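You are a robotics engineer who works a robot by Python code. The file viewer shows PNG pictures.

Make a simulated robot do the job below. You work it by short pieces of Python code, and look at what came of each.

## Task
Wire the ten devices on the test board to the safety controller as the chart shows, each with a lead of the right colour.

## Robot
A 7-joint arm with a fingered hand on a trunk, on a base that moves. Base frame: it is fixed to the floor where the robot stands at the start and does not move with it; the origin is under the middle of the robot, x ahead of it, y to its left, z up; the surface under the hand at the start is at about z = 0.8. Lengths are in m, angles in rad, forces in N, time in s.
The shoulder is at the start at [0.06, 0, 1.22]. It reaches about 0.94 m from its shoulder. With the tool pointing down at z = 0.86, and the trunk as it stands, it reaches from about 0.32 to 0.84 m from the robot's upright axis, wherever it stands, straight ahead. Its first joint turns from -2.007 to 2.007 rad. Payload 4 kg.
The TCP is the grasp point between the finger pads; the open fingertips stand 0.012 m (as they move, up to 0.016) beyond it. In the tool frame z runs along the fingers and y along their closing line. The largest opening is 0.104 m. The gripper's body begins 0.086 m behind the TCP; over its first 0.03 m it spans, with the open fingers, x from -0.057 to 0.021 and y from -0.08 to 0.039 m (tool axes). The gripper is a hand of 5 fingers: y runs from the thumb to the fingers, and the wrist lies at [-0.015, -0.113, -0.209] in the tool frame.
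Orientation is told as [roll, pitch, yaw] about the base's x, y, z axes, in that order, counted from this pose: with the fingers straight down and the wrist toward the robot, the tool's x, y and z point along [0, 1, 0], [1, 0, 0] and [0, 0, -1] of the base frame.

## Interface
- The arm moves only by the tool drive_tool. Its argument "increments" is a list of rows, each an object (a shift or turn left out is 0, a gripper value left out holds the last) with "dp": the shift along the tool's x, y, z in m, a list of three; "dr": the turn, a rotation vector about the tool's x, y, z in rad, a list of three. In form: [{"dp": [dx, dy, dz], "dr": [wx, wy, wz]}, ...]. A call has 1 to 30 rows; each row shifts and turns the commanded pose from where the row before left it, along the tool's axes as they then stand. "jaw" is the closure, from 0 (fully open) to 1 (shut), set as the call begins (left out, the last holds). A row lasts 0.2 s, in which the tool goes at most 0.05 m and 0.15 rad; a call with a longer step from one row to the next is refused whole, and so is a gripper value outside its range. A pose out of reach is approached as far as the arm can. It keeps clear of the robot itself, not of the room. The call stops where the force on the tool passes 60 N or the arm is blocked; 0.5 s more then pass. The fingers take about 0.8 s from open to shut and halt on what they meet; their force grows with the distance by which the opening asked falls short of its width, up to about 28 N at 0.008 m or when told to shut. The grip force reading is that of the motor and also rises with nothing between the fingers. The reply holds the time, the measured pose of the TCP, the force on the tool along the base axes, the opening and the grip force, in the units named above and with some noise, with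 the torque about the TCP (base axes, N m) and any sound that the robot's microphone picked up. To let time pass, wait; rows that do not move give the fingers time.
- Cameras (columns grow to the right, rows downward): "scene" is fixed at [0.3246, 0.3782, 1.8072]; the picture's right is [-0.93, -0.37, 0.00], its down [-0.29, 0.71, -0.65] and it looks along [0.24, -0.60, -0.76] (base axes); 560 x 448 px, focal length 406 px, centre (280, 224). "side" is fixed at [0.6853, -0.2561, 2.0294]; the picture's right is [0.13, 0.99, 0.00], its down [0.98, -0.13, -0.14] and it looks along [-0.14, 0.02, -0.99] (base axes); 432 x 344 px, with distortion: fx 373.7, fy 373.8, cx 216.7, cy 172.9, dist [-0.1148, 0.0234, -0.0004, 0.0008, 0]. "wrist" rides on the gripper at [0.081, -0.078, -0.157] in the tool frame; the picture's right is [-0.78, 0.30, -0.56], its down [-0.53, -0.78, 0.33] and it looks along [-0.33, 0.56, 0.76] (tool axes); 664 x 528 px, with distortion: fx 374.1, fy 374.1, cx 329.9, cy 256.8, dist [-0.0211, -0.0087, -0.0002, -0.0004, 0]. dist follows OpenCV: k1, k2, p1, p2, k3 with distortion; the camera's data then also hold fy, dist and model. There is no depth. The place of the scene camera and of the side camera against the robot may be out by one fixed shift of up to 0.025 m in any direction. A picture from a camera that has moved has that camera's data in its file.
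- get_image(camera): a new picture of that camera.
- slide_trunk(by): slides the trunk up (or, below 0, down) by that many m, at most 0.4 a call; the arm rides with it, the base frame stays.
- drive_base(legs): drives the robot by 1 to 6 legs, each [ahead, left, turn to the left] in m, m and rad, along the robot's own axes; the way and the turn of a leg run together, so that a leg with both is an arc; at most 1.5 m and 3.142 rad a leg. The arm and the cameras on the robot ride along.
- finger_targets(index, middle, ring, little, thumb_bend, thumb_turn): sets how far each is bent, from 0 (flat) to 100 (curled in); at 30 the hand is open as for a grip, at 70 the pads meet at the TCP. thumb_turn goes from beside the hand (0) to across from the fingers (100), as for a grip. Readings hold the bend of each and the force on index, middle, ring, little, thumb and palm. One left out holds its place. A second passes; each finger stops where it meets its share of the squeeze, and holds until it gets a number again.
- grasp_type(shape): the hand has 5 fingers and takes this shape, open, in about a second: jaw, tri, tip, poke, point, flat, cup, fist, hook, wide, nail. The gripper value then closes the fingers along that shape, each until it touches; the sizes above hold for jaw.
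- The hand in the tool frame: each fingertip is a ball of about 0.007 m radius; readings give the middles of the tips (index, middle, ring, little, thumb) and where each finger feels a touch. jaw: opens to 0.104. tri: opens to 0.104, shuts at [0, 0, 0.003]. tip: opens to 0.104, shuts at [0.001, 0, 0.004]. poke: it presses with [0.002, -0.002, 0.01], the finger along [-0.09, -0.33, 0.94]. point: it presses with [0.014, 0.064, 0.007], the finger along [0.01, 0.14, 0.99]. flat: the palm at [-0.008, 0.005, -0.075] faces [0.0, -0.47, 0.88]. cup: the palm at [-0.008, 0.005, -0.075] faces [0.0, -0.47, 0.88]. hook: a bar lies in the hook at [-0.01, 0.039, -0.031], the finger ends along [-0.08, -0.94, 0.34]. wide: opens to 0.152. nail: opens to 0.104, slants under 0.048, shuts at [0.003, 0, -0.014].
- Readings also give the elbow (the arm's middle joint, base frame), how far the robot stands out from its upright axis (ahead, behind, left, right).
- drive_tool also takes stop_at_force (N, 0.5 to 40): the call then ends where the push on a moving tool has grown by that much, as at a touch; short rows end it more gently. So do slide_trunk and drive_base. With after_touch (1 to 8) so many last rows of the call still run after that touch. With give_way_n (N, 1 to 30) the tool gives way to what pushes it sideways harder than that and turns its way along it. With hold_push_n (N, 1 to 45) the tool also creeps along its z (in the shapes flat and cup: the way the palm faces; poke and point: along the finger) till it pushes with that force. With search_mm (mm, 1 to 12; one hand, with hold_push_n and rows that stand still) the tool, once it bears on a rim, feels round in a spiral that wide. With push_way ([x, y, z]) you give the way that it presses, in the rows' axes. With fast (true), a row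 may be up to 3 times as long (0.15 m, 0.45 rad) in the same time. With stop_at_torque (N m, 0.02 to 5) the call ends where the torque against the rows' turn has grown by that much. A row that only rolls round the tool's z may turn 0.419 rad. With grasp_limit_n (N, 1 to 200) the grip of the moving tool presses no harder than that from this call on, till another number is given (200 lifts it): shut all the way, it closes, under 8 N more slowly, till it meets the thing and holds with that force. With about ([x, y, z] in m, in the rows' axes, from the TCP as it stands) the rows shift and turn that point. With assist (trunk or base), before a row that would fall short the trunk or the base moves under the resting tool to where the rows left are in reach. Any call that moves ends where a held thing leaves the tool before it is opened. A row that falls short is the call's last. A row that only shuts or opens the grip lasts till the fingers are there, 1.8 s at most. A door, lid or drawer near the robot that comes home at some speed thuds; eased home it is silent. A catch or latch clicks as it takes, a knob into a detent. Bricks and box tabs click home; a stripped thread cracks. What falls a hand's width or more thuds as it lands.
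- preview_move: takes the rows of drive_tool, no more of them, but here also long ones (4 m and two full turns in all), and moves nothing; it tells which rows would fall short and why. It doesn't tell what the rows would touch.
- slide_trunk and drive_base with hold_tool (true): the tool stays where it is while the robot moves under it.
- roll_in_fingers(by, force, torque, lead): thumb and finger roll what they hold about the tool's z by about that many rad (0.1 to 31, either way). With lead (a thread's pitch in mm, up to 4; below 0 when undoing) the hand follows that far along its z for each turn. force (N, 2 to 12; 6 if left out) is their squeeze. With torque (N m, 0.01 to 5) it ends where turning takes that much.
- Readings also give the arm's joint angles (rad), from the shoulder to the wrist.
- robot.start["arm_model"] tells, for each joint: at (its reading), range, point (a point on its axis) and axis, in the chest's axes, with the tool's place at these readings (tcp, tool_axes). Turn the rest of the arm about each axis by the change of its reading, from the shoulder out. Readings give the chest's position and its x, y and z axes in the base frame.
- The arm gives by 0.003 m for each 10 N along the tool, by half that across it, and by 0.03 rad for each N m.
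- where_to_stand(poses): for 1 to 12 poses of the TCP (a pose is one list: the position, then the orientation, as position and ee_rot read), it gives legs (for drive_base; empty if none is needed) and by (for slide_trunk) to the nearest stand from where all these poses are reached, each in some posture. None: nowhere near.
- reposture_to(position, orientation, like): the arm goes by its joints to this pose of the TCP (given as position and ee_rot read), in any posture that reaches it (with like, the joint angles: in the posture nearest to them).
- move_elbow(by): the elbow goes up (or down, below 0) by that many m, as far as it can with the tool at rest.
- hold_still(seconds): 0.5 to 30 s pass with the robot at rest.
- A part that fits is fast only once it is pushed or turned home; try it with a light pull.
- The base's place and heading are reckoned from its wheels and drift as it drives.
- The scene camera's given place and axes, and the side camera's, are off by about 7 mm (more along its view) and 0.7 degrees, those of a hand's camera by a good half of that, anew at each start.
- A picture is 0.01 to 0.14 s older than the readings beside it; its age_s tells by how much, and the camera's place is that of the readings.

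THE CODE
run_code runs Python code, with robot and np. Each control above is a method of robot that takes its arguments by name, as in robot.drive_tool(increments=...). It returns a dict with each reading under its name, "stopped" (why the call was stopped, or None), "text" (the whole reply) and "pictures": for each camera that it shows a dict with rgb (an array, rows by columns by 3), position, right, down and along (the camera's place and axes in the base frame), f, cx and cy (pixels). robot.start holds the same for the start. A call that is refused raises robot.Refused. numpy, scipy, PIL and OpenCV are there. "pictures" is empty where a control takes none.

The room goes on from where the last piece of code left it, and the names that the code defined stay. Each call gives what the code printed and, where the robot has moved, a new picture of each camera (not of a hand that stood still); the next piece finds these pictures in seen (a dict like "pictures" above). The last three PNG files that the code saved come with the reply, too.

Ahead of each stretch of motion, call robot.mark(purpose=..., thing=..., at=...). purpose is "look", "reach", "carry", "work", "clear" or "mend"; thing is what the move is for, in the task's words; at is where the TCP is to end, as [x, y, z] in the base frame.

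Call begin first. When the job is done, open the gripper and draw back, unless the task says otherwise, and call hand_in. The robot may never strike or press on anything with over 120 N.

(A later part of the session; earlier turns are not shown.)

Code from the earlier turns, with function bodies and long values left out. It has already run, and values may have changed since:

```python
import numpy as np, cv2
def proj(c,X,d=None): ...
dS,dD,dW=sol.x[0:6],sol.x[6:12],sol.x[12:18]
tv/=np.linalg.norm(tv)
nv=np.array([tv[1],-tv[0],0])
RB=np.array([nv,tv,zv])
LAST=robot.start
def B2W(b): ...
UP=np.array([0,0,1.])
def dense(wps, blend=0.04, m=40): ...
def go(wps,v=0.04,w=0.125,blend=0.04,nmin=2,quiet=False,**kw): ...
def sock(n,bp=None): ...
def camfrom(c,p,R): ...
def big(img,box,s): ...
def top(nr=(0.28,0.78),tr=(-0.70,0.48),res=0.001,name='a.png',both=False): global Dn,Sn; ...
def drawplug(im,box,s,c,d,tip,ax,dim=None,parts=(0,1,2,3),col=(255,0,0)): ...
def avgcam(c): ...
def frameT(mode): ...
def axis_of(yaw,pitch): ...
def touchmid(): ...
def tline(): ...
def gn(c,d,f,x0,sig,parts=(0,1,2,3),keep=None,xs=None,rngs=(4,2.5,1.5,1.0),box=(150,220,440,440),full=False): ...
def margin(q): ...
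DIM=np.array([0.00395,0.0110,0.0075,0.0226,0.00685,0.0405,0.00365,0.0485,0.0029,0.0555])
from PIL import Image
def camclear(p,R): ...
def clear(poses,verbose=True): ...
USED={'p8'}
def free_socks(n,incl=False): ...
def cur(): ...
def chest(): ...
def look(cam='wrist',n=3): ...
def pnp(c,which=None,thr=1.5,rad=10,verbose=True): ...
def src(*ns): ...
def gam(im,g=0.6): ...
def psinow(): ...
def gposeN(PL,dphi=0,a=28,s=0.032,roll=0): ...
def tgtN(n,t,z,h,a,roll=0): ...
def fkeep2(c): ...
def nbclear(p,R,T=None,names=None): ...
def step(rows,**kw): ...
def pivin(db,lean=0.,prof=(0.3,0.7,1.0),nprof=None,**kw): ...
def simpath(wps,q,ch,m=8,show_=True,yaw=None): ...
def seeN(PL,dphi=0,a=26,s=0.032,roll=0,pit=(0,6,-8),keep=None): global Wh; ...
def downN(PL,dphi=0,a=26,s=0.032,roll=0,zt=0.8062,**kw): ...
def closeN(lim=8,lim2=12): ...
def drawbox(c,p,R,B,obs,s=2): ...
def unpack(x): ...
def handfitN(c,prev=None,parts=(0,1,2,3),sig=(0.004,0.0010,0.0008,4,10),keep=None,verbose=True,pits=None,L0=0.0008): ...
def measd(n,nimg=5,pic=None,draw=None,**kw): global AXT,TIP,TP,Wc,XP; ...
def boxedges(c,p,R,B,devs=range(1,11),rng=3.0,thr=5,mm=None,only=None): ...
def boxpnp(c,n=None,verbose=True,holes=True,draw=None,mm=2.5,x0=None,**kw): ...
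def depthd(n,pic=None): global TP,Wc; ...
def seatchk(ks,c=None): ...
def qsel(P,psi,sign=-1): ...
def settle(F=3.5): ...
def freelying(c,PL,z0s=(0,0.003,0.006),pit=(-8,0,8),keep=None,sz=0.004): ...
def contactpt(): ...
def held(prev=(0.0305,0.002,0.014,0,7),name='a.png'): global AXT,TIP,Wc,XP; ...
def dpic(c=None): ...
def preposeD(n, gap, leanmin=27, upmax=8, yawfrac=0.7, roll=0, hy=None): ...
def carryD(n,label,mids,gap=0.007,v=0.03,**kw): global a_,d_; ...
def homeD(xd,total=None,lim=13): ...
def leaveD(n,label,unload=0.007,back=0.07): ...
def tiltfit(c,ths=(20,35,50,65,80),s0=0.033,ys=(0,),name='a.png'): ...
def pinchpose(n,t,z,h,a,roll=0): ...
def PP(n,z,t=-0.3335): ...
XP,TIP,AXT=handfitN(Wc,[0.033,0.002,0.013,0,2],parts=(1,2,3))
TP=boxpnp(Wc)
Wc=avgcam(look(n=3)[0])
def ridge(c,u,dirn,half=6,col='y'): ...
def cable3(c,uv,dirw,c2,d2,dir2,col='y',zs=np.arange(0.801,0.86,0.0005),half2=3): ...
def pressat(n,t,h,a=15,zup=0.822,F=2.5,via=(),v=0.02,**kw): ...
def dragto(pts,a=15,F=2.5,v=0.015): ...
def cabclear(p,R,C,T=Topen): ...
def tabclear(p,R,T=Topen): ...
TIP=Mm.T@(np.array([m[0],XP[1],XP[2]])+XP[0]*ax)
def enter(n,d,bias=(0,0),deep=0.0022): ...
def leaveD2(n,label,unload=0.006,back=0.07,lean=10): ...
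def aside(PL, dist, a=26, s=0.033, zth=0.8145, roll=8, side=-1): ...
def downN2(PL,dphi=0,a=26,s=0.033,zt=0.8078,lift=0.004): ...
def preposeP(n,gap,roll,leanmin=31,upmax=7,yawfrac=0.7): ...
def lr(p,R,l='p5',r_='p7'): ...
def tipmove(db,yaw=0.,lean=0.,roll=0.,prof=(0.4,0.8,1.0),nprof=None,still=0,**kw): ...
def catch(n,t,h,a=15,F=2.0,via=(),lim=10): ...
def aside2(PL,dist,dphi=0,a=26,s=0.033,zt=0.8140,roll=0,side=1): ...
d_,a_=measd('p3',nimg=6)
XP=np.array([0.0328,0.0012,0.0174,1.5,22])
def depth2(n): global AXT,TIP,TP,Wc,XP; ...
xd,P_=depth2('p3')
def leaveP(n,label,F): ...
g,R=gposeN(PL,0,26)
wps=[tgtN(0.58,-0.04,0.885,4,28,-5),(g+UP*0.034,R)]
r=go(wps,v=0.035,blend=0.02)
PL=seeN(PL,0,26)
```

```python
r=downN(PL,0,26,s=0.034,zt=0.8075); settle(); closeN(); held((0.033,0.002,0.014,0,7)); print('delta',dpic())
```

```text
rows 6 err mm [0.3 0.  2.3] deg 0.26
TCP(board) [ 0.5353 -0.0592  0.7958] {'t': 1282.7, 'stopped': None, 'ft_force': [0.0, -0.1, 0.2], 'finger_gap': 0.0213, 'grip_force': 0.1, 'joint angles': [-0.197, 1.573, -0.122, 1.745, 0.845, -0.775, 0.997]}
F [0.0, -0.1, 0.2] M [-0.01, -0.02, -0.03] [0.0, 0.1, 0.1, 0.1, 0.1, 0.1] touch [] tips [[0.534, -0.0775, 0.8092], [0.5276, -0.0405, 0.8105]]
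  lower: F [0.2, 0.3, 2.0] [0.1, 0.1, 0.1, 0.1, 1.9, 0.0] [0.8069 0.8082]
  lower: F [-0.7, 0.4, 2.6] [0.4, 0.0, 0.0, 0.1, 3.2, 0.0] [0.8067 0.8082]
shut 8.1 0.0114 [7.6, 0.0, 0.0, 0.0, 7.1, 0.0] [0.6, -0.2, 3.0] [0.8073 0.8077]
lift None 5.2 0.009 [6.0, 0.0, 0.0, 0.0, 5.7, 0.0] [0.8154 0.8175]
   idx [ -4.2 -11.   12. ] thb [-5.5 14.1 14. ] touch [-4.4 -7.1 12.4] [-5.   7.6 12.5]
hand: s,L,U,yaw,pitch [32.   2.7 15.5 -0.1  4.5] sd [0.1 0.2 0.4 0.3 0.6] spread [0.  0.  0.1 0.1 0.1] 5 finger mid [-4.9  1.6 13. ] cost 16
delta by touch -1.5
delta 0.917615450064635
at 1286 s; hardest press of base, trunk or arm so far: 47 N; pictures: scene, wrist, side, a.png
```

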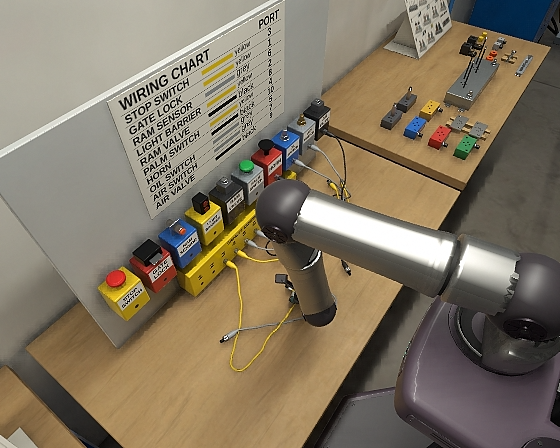

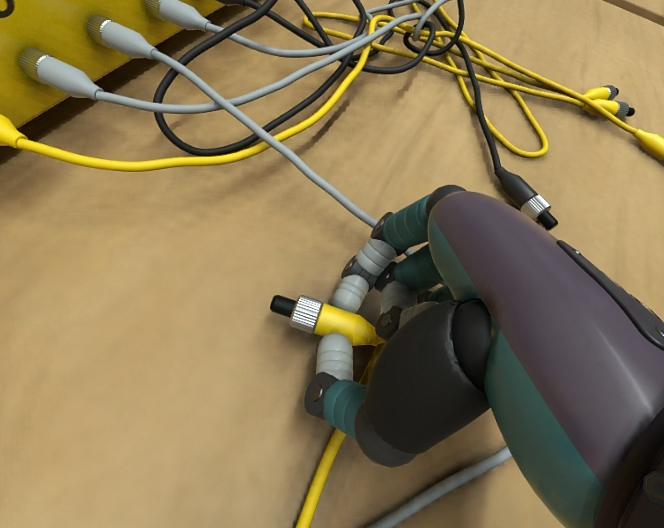

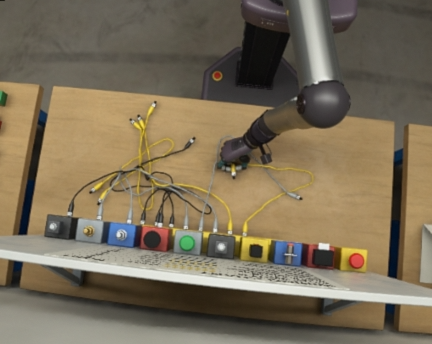

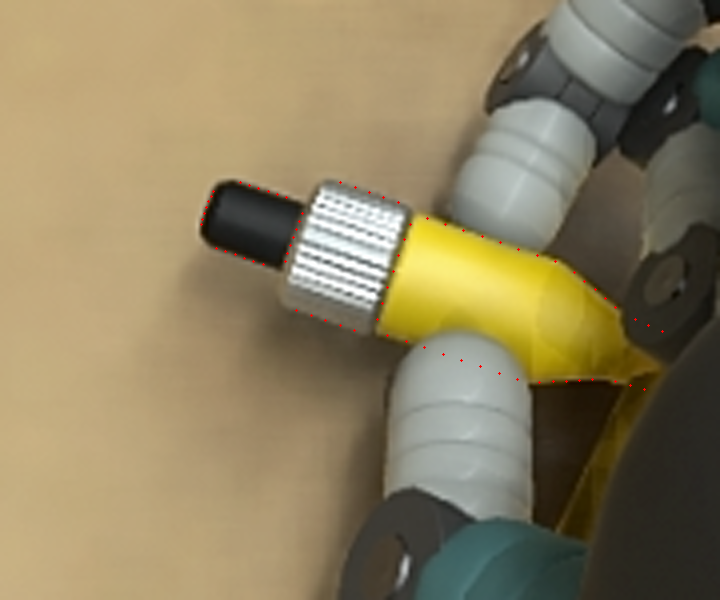

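```python
mids=[pinchpose(0.50,-0.02,0.90,8,27),pinchpose(0.48,0.13,0.975,8,27),pinchpose(0.55,0.275,1.0,4,27)]
pp,Rp=preposeD('d1',0.007); q=simpath(mids+[(pp-0.05*nv,Rp),(pp,Rp),(pp+0.021*nv,Rp)],np.array(LAST['joint angles']),chest()[0])
```

```text
0 [ 0.504 -0.021  0.887] [-0.29  1.32 -0.07  2.04  0.95 -0.83  1.  ] margin 0.62 step 0.04 E [0.44 0.12 1.41] W [0.38 0.08 1.07] arm/board 0.267 hand 0.032 chest 0.142
1 [0.484 0.129 0.962] [-0.54  1.07  0.17  2.05  1.55 -0.92  0.66] margin 0.58 step 0.08 E [0.38 0.18 1.49] W [0.36 0.23 1.14] arm/board 0.307 hand 0.112 chest 0.123
2 [0.554 0.274 0.987] [-0.61  1.15  0.32  1.53  1.92 -1.18  0.23] margin 0.66 step 0.08 E [0.38 0.2  1.46] W [0.44 0.38 1.17] arm/board 0.274 hand 0.170 chest 0.145
3 [0.654 0.266 0.972] [-0.54  1.3   0.29  1.18  1.94 -1.22  0.03] margin 0.79 step 0.05 E [0.41 0.19 1.41] W [0.54 0.38 1.15] arm/board 0.172 hand 0.082 chest 0.224
4 [0.704 0.266 0.972] [-0.51  1.38  0.29  0.97  1.95 -1.24 -0.11] margin 0.76 step 0.03 E [0.42 0.19 1.38] W [0.59 0.38 1.15] arm/board 0.128 hand 0.042 chest 0.243
5 [0.725 0.266 0.972] [-0.5   1.43  0.29  0.87  1.96 -1.26 -0.18] margin 0.75 step 0.01 E [0.42 0.19 1.37] W [0.61 0.38 1.15] arm/board 0.110 hand 0.021 chest 0.253
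at 1286 s; hardest press of base, trunk or arm so far: 47 N; pictures: none, as the robot has not moved
```

```python
def carryD2(n,label,mids,gap=0.007,v=0.035,lim=18,**kw):
    global d_,a_
    pp,Rp=preposeD(n,gap,**kw); wps=list(mids)+[(pp-0.05*nv+UP*0.006,Rp),(pp-0.012*nv,Rp),(pp,Rp)]
    D=dense([cur()]+wps,0.02,m=6); c1=min(clear([w_],False) for w_ in D[len(D)//4:]); c2=min(nbclear(*w_) for w_ in D); print('clear %.3f'%c1,'plugs',c2)
    q=simpath(wps,np.array(LAST['joint angles']),chest()[0],show_=False); print('end q',q.round(2))
    if c1<0.003 or c2[0]<0 or margin(q)<0.2: print('not moved'); return None
    robot.mark(purpose='carry',thing=label,at=[float(x) for x in pp])
    r=go(wps,v=v,blend=0.03,jaw=1.0,grasp_limit_n=lim); tline()
    if r['stopped'] or touchmid() is None: print('LOST or stopped'); return None
    d_,a_=measd(n,nimg=4); print('delta pic %.1f'%dpic()); return r
def centre(n,label,bias=(0.0002,0.0002),deep=0.0022,maxpitch=18):
    global d_,a_,xd,P_
    robot.mark(purpose='work',thing=label,at=[float(x) for x in cur()[0]+nv*(d_[0]+0.011)])
    if a_[1]>maxpitch: print('too steep'); return None
    for i in range(2):
        if np.hypot(d_[1],d_[2])>0.0016 or d_[0]>0.005 or abs(a_[0])>4:
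            tipmove([d_[0]-0.003,d_[1],d_[2]],yaw=-a_[0]*0.7 if abs(a_[0])>2 else 0); d_,a_=measd(n,nimg=4)
    if np.hypot(d_[1],d_[2])>0.0022 or a_[1]>maxpitch: print('not centred'); return None
    dt,dz=d_[1]+bias[0],d_[2]+bias[1]; L=d_[0]+deep
    step([[L*0.25,dt*0.8,dz*0.8],[L*0.27,dt*0.2,dz*0.2],[L*0.25,0,0],[L*0.23,0,0.0002]])
    xd,P_=depth2(n); Image.fromarray(big(gam(Wc['rgb']),(250,270,330,340),10)).save('b.png'); return xd
r=carryD2('d1','yellow lead from port 3 to STOP SWITCH',mids)
if r: centre('d1','yellow lead plug into STOP SWITCH')
```

```text
clear 0.042 plugs (153.0, 'index')
end q [-0.51  1.38  0.29  0.97  1.95 -1.24 -0.11]
rows 19 err mm [ 1.2  0.7 -0.4] deg 0.37
TCP(board) [0.7051 0.2671 0.9719] {'t': 1290.0, 'stopped': None, 'ft_force': [0.0, 0.8, 0.0], 'finger_gap': 0.0087, 'grip_force': 8.3, 'joint angles': [-0.515, 1.381, 0.274, 0.972, 1.963, -1.23, -0.117]}
   idx [ -5.2 -12.   13.4] thb [-5.5 14.1 14. ] touch [-3.8 -5.9 11.9] [-5.4  8.9 12.4]
hand: s,L,U,yaw,pitch [32.8  2.4 13.7  2.   6. ] sd [0.1 0.2 0.3 0.3 0.6] spread [0. 0. 0. 0. 0.] 3 finger mid [-5.4  1.  13.7] cost 11
boxpnp n=88 score 78 holes {'d1': [0.1, -0.1]} shift [-2.9 -0.4  0.4] mrad [ 0.8  0.8 -0.1] sd [0.07 0.08 0.14]
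socket - tip [ 7.8 -1.5  1.1] yaw/pitch [1.3 1.3] hand yaw -0.7 lean 28.3 cam 0.024
delta pic -1.9
F [-0.1  0.5  0.6] grip 8.2 [7.8, 0.0, 0.0, 0.1, 8.1, 0.0] None HEARD None
   idx [ -5.2 -12.   13.4] thb [-5.5 14.1 14. ] touch [-4.1 -6.3 12. ] [-6.  10.1 13.1]
hand: s,L,U,yaw,pitch [32.9  2.4 13.9  1.4  5.7] sd [0.1 0.2 0.3 0.3 0.6] spread [0.  0.  0.  0.  0.1] 3 finger mid [-5.4  1.  13.7] cost 12
boxpnp n=84 score 73 holes {'d1': [-0.2, 0.4]} shift [-2.5  0.1 -0.1] mrad [ 0.9 -0.2  0.4] sd [0.07 0.08 0.14]
socket - tip [ 2.9  0.5 -0.7] yaw/pitch [0.8 1. ] hand yaw -0.6 lean 28.3 cam 0.019
adv [ 4.6  0.2 -0.6] F [-0.9  0.3  0.6] grip 8.5 None HEARD None
   idx [ -5.2 -12.   13.4] thb [-5.5 14.1 14. ] touch [-4.8 -6.5 12. ] [-6.6  8.9 13.4]
boxpnp n=83 score 72 holes {} shift [-3.  -0.1  0.4] mrad [0.3 0.6 0.5] sd [0.07 0.08 0.14]
   axis at pinch-socket [-31.6   0.2   0.1] depth by s 1.3 | depth,yaw,pitch,t,z [ 1.3 -0.2  0.1 -0.1 -0. ] cost -1
at 1292 s; hardest press of base, trunk or arm so far: 47 N; pictures: scene, wrist, side, a.png, b.png
```

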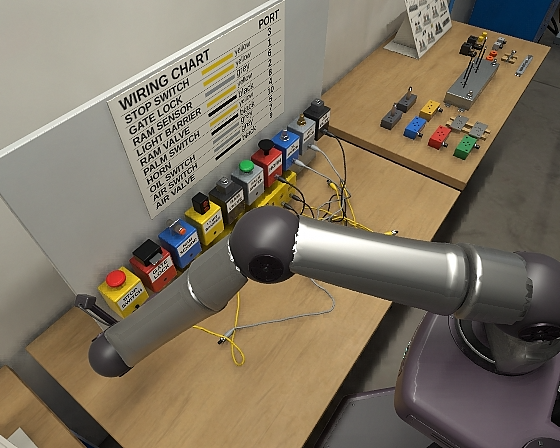

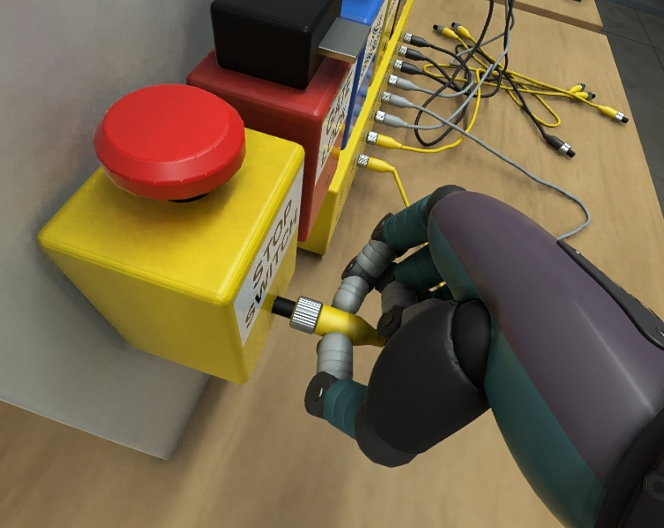

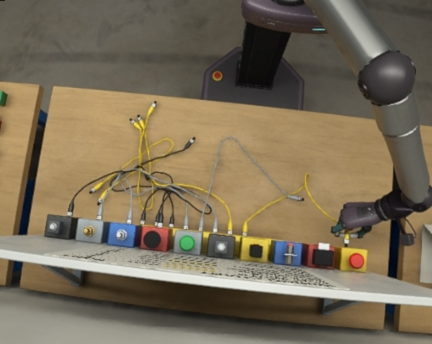

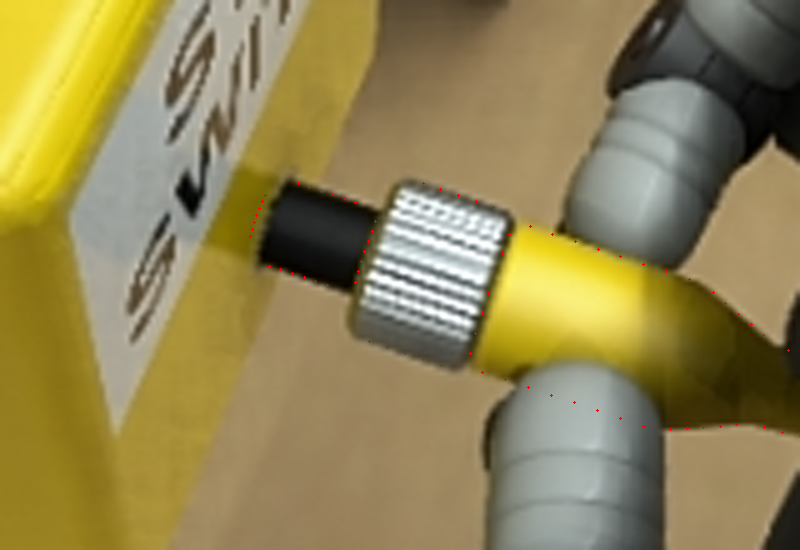

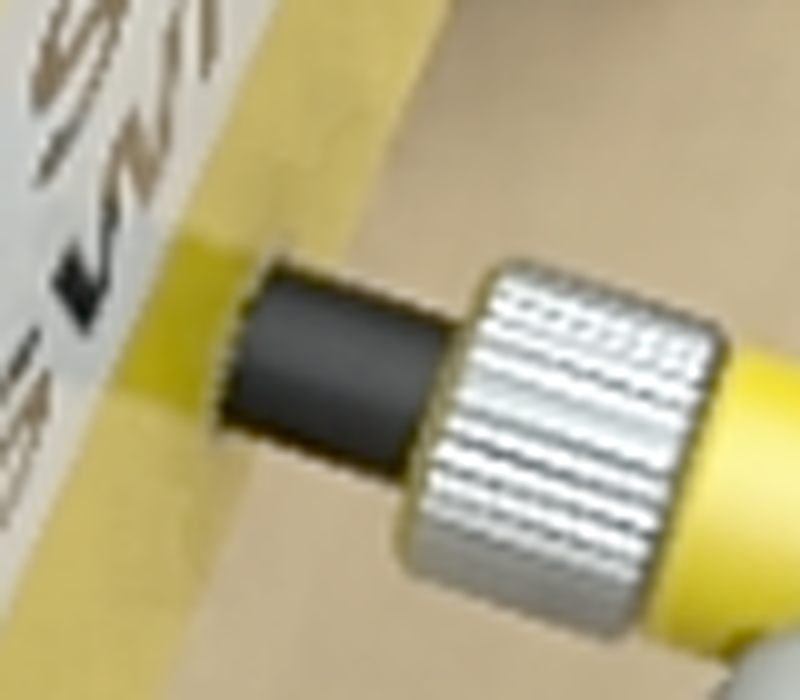

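```python
def finishD(n,label,first=0.0052,lean=0,lim=12):
    global xd,P_
    pivin([first,-P_[1]*0.85,-P_[2]*0.95],lean=lean,prof=(0.1,0.35,0.62,0.88,1.0),nprof=(0.2,0.36,0.55,0.78,1.0),**({} if lim is None else dict(jaw=1.0,grasp_limit_n=lim)))
    xd,P_=depth2(n); dep=0.5*(xd[0]+XP[0]-np.linalg.norm(P_))
    if dep<0.003 or touchmid() is None or abs(P_[1])>0.003 or abs(P_[2])>0.003: print('check first'); return None
    f=-(RB@np.array(LAST['ft_force']))[0]
    r=homeD(np.array([dep,np.degrees(P_[1]/P_[0]),np.degrees(P_[2]/P_[0])]),total=(0.0103-dep)+(13-f)*0.00082,lim=13 if lim is None else max(lim,12))
    if 'snap' not in str(r.get('heard')): print('no snap'); return None
    F=-(RB@np.array(r['ft_force']))[0]
    if n[0]=='d': leaveD2(n,label,unload=F*0.00052)
    else: leaveP(n,label,F); seatchk([n])
    return r
finishD('d1','yellow lead plug in STOP SWITCH');
```

```text
pinch adv [ 3.1 -0.   0.7] F [-4.4 -0.7  0.5] grip 12.6 None HEARD None cam 0.009 (266.3, 'index')
   idx [-4.3 -9.4 13.9] thb [-6.7 12.3 13.9] touch [-4.3 -6.1 11.8] [-7.   8.2 12.8]
boxpnp n=78 score 68 holes {} shift [-2.3 -0.3 -0.3] mrad [ 1.2 -0.3  0.8] sd [0.08 0.08 0.15]
   axis at pinch-socket [-27.1  -0.6   0.4] depth by s 5.8 | depth,yaw,pitch,t,z [ 4.5  2.9  2.4 -0.3 -0.1] cost 22
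push 12.2 mm, t 0.5 z -0.4
adv [ 9.3  0.2 -0.3] F [-12.1  -0.2   1.4] grip 11.5 None HEARD None
   idx [ -5.1 -11.6  13.2] thb [-8.9 13.  13.4] touch [-4.5 -6.2 10.3] [-6.   8.2 10.9]
[13.6, 0.1, 0.1, 0.0, 13.2, 0.1]
no snap
at 1295 s; hardest press of base, trunk or arm so far: 47 N; pictures: scene, wrist, side, a.png
```

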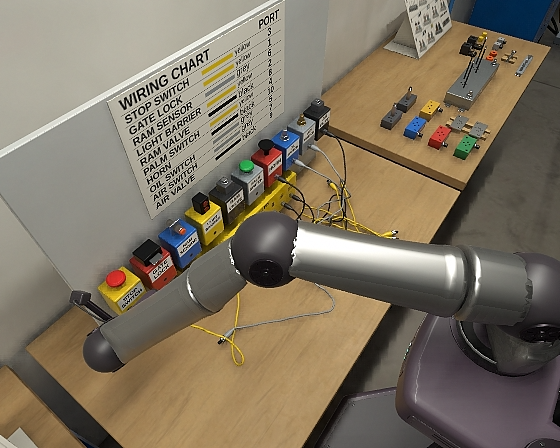

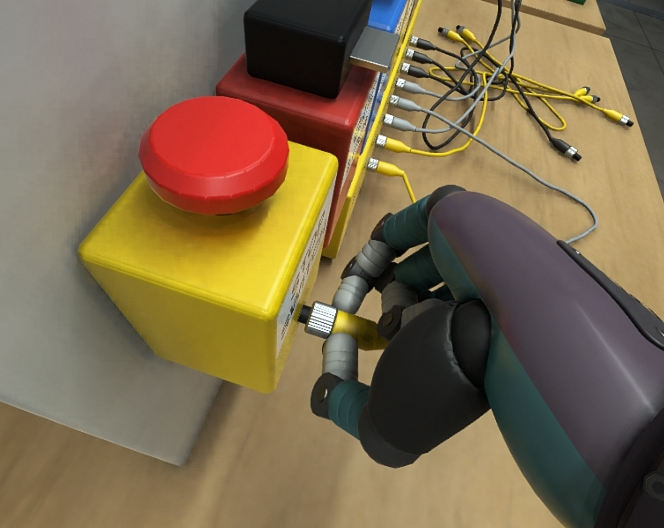

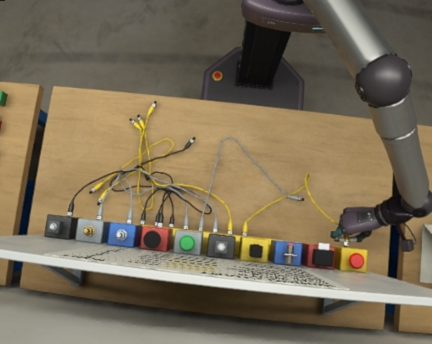

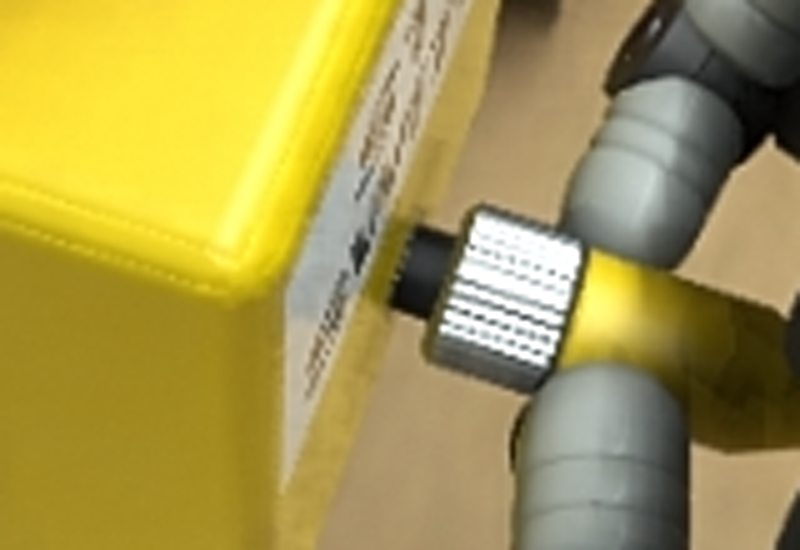

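```python
XP=np.array([0.026,0.002,0.012,0,5]); c=avgcam(look(n=5)[0])
u0=np.array([300,313]); k0=fkeep2(c)
x,T_,A_=handfitN(c,XP,parts=(1,2,3),sig=(0.004,0.001,0.003,4,10)); XP=x
p,R=boxpnp(c,'d1',holes=False); print('tip-socket',(RB@(p+R@T_-sock('d1'))*1e3).round(1),'yaw/pitch',np.degrees(RB@R@A_)[1:].round(1))
xd,P_=depth2('d1'); print(RB@np.array(LAST['ft_force']),camclear(p,R))
```

```text
hand: s,L,U,yaw,pitch [27.3  1.4 11.3 -0.1  1.5] sd [0.6 0.5 1.1 2.1 4.9] spread [0.3 0.  0.1 0.1 0.3] 10 finger mid [-7.   0.7 13.3] cost 64
boxpnp n=73 score 61 holes {} shift [-2.6  0.2 -0.2] mrad [ 4.  -0.1  0. ] sd [0.1  0.08 0.14]
tip-socket [ 6.8 -1.3 -4.1] yaw/pitch [-0.8 -3.3]
boxpnp n=73 score 61 holes {} shift [-2.6  0.2 -0.2] mrad [ 4.  -0.1  0.1] sd [0.1  0.08 0.14]
   axis at pinch-socket [-20.4  -0.9  -2.5] depth by s 6.7 | depth,yaw,pitch,t,z [4.3 2.6 6.6 0.1 0.2] cost 67
[-12.1266  -0.1627   1.4   ] 0.0014624642030422082
at 1295 s; hardest press of base, trunk or arm so far: 47 N; pictures: a.png
```

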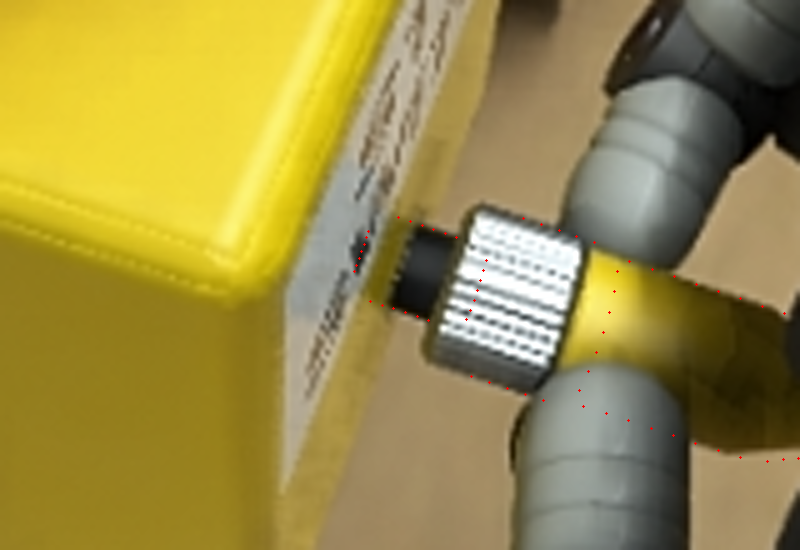

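```python
r=step([[0.0003,0.0003,0.0011],[0.001,0.0002,0.0007],[0.001,0,0],[0.001,0,0]],stop_at_force=6); print(r['finger forces'])
c=look(n=2)[0]; Image.fromarray(big(c['rgb'],(220,260,380,370),5)).save('a.png')
```

```text
adv [5.6 0.5 1.3] F [-8.2 -0.   0. ] grip 11.2 None HEARD snap
   idx [-4.8 -9.8 12.6] thb [-6.4 12.8 13.1] touch [-4.4 -6.9  9.9] [-4.3  8.3 11.9]
[11.2, 0.1, 0.0, 0.0, 11.5, 0.1]
at 1296 s; hardest press of base, trunk or arm so far: 47 N; pictures: scene, wrist, side, a.png
```

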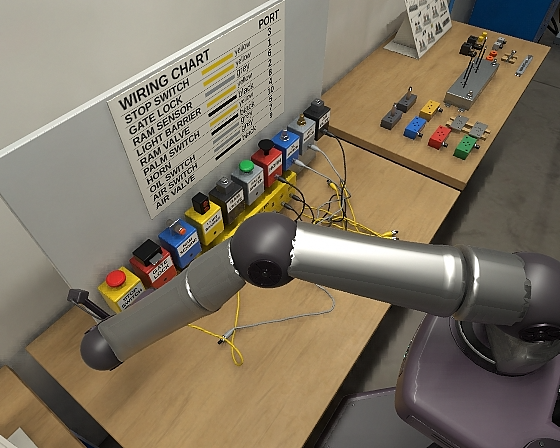

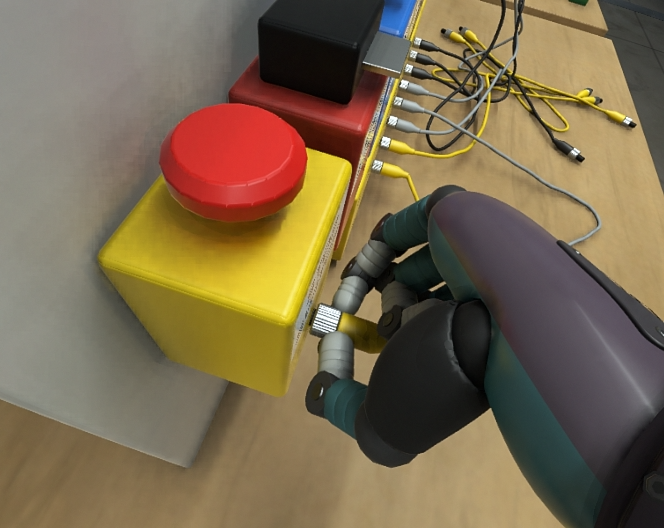

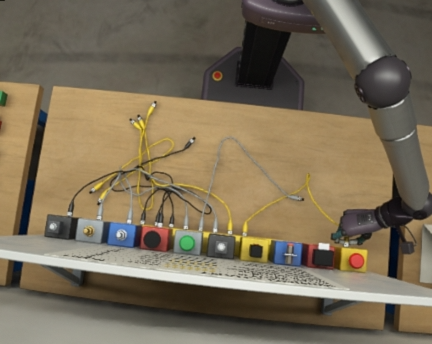

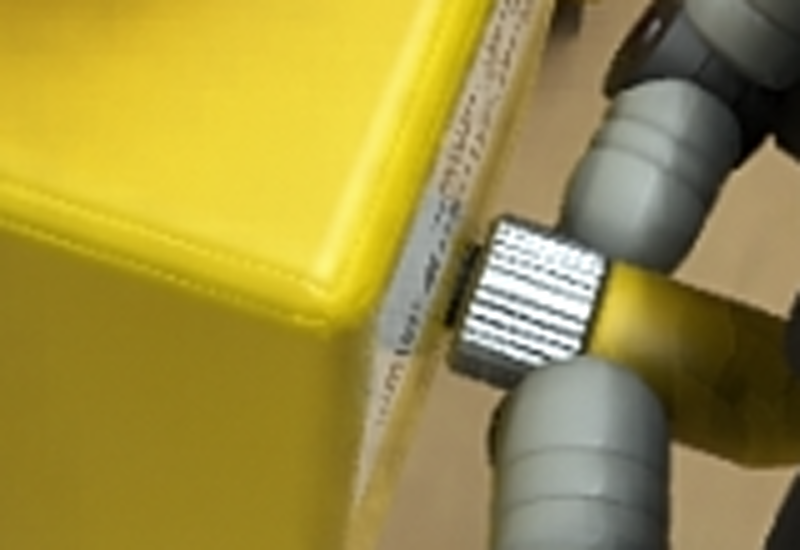

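```python
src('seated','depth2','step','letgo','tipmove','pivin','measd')
r=robot.hold_still(seconds=0.5) if False else None
seatchk(['d1'])
c=avgcam(look(n=4)[0]); Image.fromarray(big(gam(c['rgb']),(220,240,380,370),6)).save('a.png'); print(LAST['ft_force'],LAST['finger forces'])
```

```text
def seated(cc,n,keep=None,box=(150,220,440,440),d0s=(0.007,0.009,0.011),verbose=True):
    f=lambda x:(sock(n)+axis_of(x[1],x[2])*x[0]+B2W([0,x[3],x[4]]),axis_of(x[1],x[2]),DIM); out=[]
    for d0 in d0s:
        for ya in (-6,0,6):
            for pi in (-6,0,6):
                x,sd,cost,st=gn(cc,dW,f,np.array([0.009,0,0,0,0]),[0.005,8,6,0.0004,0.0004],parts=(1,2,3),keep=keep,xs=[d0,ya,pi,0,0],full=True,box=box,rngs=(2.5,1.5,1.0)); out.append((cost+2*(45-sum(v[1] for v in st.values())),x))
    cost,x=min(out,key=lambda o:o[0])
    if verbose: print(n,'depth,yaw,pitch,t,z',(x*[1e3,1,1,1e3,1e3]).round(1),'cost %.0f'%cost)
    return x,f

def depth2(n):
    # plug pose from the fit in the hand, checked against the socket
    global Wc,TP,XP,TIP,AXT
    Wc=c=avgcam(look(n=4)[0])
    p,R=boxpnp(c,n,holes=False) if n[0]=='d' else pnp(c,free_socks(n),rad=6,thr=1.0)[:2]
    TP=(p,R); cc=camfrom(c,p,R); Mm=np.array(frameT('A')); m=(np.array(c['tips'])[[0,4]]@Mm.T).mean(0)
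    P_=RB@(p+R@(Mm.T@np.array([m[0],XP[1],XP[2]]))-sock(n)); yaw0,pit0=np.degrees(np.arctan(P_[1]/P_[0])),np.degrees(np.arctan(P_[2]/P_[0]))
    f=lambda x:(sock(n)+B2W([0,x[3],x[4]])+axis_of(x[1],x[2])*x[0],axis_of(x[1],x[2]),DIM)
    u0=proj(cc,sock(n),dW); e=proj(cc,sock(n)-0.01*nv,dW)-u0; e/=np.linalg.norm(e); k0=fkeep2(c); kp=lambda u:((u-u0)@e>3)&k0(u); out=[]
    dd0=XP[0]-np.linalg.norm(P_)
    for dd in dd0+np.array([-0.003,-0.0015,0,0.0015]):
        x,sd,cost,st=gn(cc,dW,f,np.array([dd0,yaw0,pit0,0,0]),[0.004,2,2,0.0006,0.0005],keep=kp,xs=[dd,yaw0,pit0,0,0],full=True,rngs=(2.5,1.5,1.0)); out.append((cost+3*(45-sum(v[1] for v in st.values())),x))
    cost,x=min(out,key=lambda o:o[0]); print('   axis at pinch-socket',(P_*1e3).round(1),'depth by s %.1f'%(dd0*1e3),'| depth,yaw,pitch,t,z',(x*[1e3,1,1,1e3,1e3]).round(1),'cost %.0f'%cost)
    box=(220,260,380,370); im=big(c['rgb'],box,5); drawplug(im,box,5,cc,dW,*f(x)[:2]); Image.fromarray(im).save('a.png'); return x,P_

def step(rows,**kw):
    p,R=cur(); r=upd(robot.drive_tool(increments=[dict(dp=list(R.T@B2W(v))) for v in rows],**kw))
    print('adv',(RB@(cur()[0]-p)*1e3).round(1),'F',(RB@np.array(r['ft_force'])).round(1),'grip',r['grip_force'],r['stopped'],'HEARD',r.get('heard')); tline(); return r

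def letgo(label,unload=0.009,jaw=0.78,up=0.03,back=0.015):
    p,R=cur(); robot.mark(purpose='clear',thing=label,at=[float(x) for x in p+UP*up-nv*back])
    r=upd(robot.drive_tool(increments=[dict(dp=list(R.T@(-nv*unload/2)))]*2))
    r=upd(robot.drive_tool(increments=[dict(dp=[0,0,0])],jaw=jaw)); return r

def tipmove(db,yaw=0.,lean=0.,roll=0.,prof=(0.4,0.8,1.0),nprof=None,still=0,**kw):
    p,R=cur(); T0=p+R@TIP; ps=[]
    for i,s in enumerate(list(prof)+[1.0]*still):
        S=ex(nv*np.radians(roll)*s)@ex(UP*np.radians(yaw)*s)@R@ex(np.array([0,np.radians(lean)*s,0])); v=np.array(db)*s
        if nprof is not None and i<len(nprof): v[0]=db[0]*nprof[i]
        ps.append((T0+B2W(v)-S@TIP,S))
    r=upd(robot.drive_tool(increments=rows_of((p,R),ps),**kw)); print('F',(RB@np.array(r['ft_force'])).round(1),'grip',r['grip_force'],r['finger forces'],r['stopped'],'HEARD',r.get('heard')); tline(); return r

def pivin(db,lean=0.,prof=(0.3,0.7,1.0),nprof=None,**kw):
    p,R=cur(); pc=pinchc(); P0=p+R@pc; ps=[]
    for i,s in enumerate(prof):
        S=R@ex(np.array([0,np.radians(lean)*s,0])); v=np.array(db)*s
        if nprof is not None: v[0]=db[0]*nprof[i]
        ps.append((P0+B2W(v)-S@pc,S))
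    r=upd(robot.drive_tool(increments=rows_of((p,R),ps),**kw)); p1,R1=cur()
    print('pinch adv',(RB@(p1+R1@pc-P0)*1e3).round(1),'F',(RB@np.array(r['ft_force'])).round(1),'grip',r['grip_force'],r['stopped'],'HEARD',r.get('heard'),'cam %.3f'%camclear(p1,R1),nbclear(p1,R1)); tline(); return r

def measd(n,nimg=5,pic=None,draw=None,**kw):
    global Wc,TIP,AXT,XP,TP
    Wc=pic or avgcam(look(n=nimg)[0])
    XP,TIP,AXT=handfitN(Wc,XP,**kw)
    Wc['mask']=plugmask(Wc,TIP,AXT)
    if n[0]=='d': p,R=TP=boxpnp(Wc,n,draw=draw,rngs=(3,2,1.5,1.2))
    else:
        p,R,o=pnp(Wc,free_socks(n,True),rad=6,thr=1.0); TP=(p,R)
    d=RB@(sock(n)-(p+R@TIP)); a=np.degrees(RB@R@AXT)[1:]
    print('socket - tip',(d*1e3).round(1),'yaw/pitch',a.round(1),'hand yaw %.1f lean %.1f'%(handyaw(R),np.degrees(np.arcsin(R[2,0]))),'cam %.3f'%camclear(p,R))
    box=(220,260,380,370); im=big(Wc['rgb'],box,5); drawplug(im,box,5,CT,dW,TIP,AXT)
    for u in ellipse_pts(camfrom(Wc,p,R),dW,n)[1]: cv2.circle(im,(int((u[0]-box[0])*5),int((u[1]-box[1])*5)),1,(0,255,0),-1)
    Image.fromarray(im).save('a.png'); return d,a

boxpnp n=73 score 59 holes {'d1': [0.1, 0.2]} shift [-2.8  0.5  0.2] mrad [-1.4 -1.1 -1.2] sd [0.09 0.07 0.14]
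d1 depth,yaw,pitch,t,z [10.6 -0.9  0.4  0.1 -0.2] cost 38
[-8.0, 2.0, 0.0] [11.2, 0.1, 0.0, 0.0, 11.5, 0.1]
at 1296 s; hardest press of base, trunk or arm so far: 47 N; pictures: b.png, a.png
```

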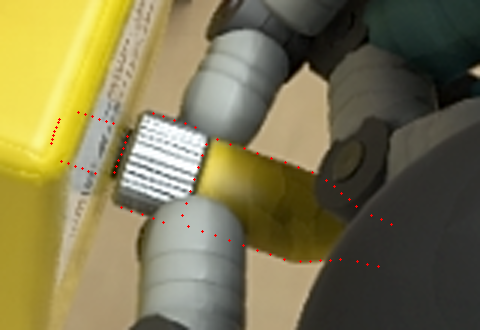

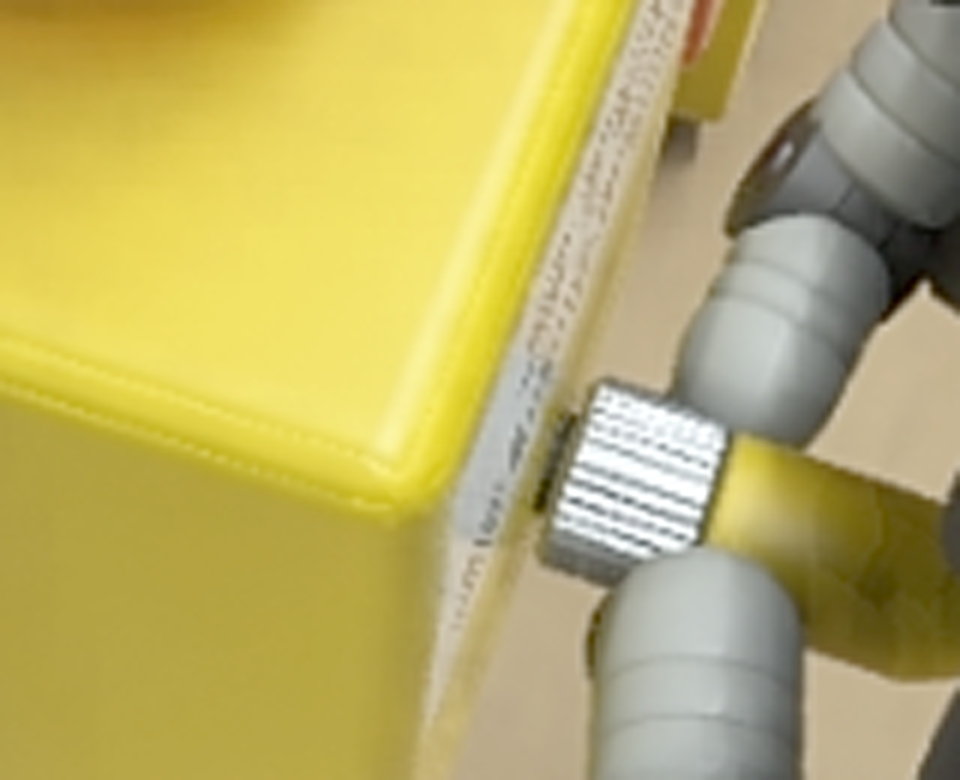

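```python
r=leaveD2('d1','yellow lead plug in STOP SWITCH',unload=0.0043)
print(LAST['joint angles'], psinow())
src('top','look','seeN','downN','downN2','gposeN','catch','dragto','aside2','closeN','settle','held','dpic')
```

```text
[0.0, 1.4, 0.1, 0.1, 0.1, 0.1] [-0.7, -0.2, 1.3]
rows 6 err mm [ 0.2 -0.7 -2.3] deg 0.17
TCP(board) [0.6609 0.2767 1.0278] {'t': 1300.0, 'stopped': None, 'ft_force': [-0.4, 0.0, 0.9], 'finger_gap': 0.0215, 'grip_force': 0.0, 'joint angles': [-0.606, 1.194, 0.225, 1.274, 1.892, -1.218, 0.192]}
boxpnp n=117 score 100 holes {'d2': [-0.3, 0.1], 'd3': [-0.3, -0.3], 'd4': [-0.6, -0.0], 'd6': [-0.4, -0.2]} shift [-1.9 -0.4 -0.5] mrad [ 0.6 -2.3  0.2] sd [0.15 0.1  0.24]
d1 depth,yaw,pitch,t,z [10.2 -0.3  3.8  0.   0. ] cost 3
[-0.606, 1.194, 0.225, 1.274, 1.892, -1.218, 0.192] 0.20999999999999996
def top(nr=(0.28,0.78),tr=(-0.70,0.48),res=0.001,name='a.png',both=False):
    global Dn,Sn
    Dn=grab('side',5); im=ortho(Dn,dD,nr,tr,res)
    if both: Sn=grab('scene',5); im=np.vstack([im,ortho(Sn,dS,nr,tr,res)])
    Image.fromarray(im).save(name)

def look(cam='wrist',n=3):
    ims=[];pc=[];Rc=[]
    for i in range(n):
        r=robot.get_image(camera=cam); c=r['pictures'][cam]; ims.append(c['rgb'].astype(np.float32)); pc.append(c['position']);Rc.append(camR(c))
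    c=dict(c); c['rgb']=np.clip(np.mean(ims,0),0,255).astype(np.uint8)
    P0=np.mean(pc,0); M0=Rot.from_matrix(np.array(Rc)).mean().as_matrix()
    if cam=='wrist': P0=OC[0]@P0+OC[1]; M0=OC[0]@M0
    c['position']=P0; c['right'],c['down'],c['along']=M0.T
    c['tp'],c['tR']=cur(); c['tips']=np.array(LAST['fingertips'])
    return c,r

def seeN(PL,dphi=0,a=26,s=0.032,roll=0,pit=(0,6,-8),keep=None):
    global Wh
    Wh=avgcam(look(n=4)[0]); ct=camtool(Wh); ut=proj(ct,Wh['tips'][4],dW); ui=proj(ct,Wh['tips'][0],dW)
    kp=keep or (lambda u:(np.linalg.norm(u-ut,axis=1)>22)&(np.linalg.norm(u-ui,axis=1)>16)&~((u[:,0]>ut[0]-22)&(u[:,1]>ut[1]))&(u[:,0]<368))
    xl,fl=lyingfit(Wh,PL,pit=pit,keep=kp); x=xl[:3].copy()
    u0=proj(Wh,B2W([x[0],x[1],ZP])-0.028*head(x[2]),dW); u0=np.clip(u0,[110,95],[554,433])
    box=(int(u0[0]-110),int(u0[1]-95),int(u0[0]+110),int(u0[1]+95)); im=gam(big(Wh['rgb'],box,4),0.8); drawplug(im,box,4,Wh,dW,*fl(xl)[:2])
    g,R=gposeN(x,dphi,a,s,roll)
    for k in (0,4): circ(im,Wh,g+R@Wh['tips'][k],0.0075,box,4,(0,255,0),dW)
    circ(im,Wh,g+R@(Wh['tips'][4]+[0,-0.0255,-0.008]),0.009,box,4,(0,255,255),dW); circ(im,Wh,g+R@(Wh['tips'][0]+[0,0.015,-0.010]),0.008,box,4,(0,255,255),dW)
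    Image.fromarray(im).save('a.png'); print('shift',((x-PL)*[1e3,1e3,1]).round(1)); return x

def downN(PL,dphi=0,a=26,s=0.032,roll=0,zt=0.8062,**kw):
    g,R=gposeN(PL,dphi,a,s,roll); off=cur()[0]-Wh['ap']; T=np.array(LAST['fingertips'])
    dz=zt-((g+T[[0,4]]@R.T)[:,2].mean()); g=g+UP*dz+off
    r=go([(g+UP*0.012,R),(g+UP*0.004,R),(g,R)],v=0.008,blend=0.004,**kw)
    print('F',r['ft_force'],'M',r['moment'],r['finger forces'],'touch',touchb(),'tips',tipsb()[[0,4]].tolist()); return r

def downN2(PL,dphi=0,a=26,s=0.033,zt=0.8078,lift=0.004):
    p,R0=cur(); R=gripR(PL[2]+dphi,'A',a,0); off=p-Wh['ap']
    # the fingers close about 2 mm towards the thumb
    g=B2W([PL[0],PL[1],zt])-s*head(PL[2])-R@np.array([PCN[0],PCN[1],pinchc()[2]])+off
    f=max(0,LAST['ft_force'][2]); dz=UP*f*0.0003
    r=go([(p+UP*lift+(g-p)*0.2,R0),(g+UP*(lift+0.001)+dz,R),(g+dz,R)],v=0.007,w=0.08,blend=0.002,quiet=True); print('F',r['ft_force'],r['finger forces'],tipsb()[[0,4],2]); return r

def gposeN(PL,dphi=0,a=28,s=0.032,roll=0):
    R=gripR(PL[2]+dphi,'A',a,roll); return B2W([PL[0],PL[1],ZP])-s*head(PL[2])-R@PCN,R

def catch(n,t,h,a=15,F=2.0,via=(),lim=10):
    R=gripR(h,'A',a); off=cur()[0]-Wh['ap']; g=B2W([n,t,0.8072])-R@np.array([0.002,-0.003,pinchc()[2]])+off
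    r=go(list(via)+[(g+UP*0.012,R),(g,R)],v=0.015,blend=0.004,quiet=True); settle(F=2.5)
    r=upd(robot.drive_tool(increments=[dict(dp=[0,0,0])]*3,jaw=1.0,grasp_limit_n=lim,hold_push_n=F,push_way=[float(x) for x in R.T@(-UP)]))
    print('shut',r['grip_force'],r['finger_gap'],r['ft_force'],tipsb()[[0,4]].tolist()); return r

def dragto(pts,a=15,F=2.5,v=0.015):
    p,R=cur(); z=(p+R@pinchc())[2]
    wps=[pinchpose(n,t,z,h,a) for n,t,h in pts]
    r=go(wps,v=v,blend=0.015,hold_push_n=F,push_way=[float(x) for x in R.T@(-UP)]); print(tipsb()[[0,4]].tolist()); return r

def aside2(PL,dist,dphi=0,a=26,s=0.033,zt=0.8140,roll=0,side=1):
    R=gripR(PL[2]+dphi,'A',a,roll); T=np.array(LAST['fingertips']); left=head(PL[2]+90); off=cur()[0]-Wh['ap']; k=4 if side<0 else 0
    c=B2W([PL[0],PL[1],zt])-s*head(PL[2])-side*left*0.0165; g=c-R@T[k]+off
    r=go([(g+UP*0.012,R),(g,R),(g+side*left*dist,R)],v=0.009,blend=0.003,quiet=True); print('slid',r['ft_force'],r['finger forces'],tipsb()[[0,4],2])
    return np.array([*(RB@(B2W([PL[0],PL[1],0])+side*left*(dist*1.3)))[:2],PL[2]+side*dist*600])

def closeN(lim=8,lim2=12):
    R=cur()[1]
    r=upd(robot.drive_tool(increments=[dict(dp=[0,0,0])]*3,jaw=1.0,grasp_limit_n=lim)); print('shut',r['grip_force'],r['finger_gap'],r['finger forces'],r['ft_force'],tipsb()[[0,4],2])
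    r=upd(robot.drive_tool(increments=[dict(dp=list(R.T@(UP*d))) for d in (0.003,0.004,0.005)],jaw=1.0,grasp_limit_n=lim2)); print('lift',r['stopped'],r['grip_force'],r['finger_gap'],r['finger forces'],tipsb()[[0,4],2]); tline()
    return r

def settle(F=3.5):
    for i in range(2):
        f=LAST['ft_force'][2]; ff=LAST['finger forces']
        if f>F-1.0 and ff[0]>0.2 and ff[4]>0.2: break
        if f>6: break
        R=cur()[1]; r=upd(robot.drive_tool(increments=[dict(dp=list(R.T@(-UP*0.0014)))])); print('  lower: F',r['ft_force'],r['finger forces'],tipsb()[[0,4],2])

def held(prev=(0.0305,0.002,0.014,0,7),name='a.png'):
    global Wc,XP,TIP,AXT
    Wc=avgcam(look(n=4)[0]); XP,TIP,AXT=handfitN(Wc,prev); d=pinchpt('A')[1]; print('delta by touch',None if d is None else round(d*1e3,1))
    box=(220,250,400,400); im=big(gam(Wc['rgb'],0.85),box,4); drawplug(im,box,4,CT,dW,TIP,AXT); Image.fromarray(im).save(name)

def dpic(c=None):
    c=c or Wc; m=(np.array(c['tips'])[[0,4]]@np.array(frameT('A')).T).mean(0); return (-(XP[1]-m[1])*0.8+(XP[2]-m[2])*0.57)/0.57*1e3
at 1300 s; hardest press of base, trunk or arm so far: 47 N; pictures: scene, wrist, side, b.png
```

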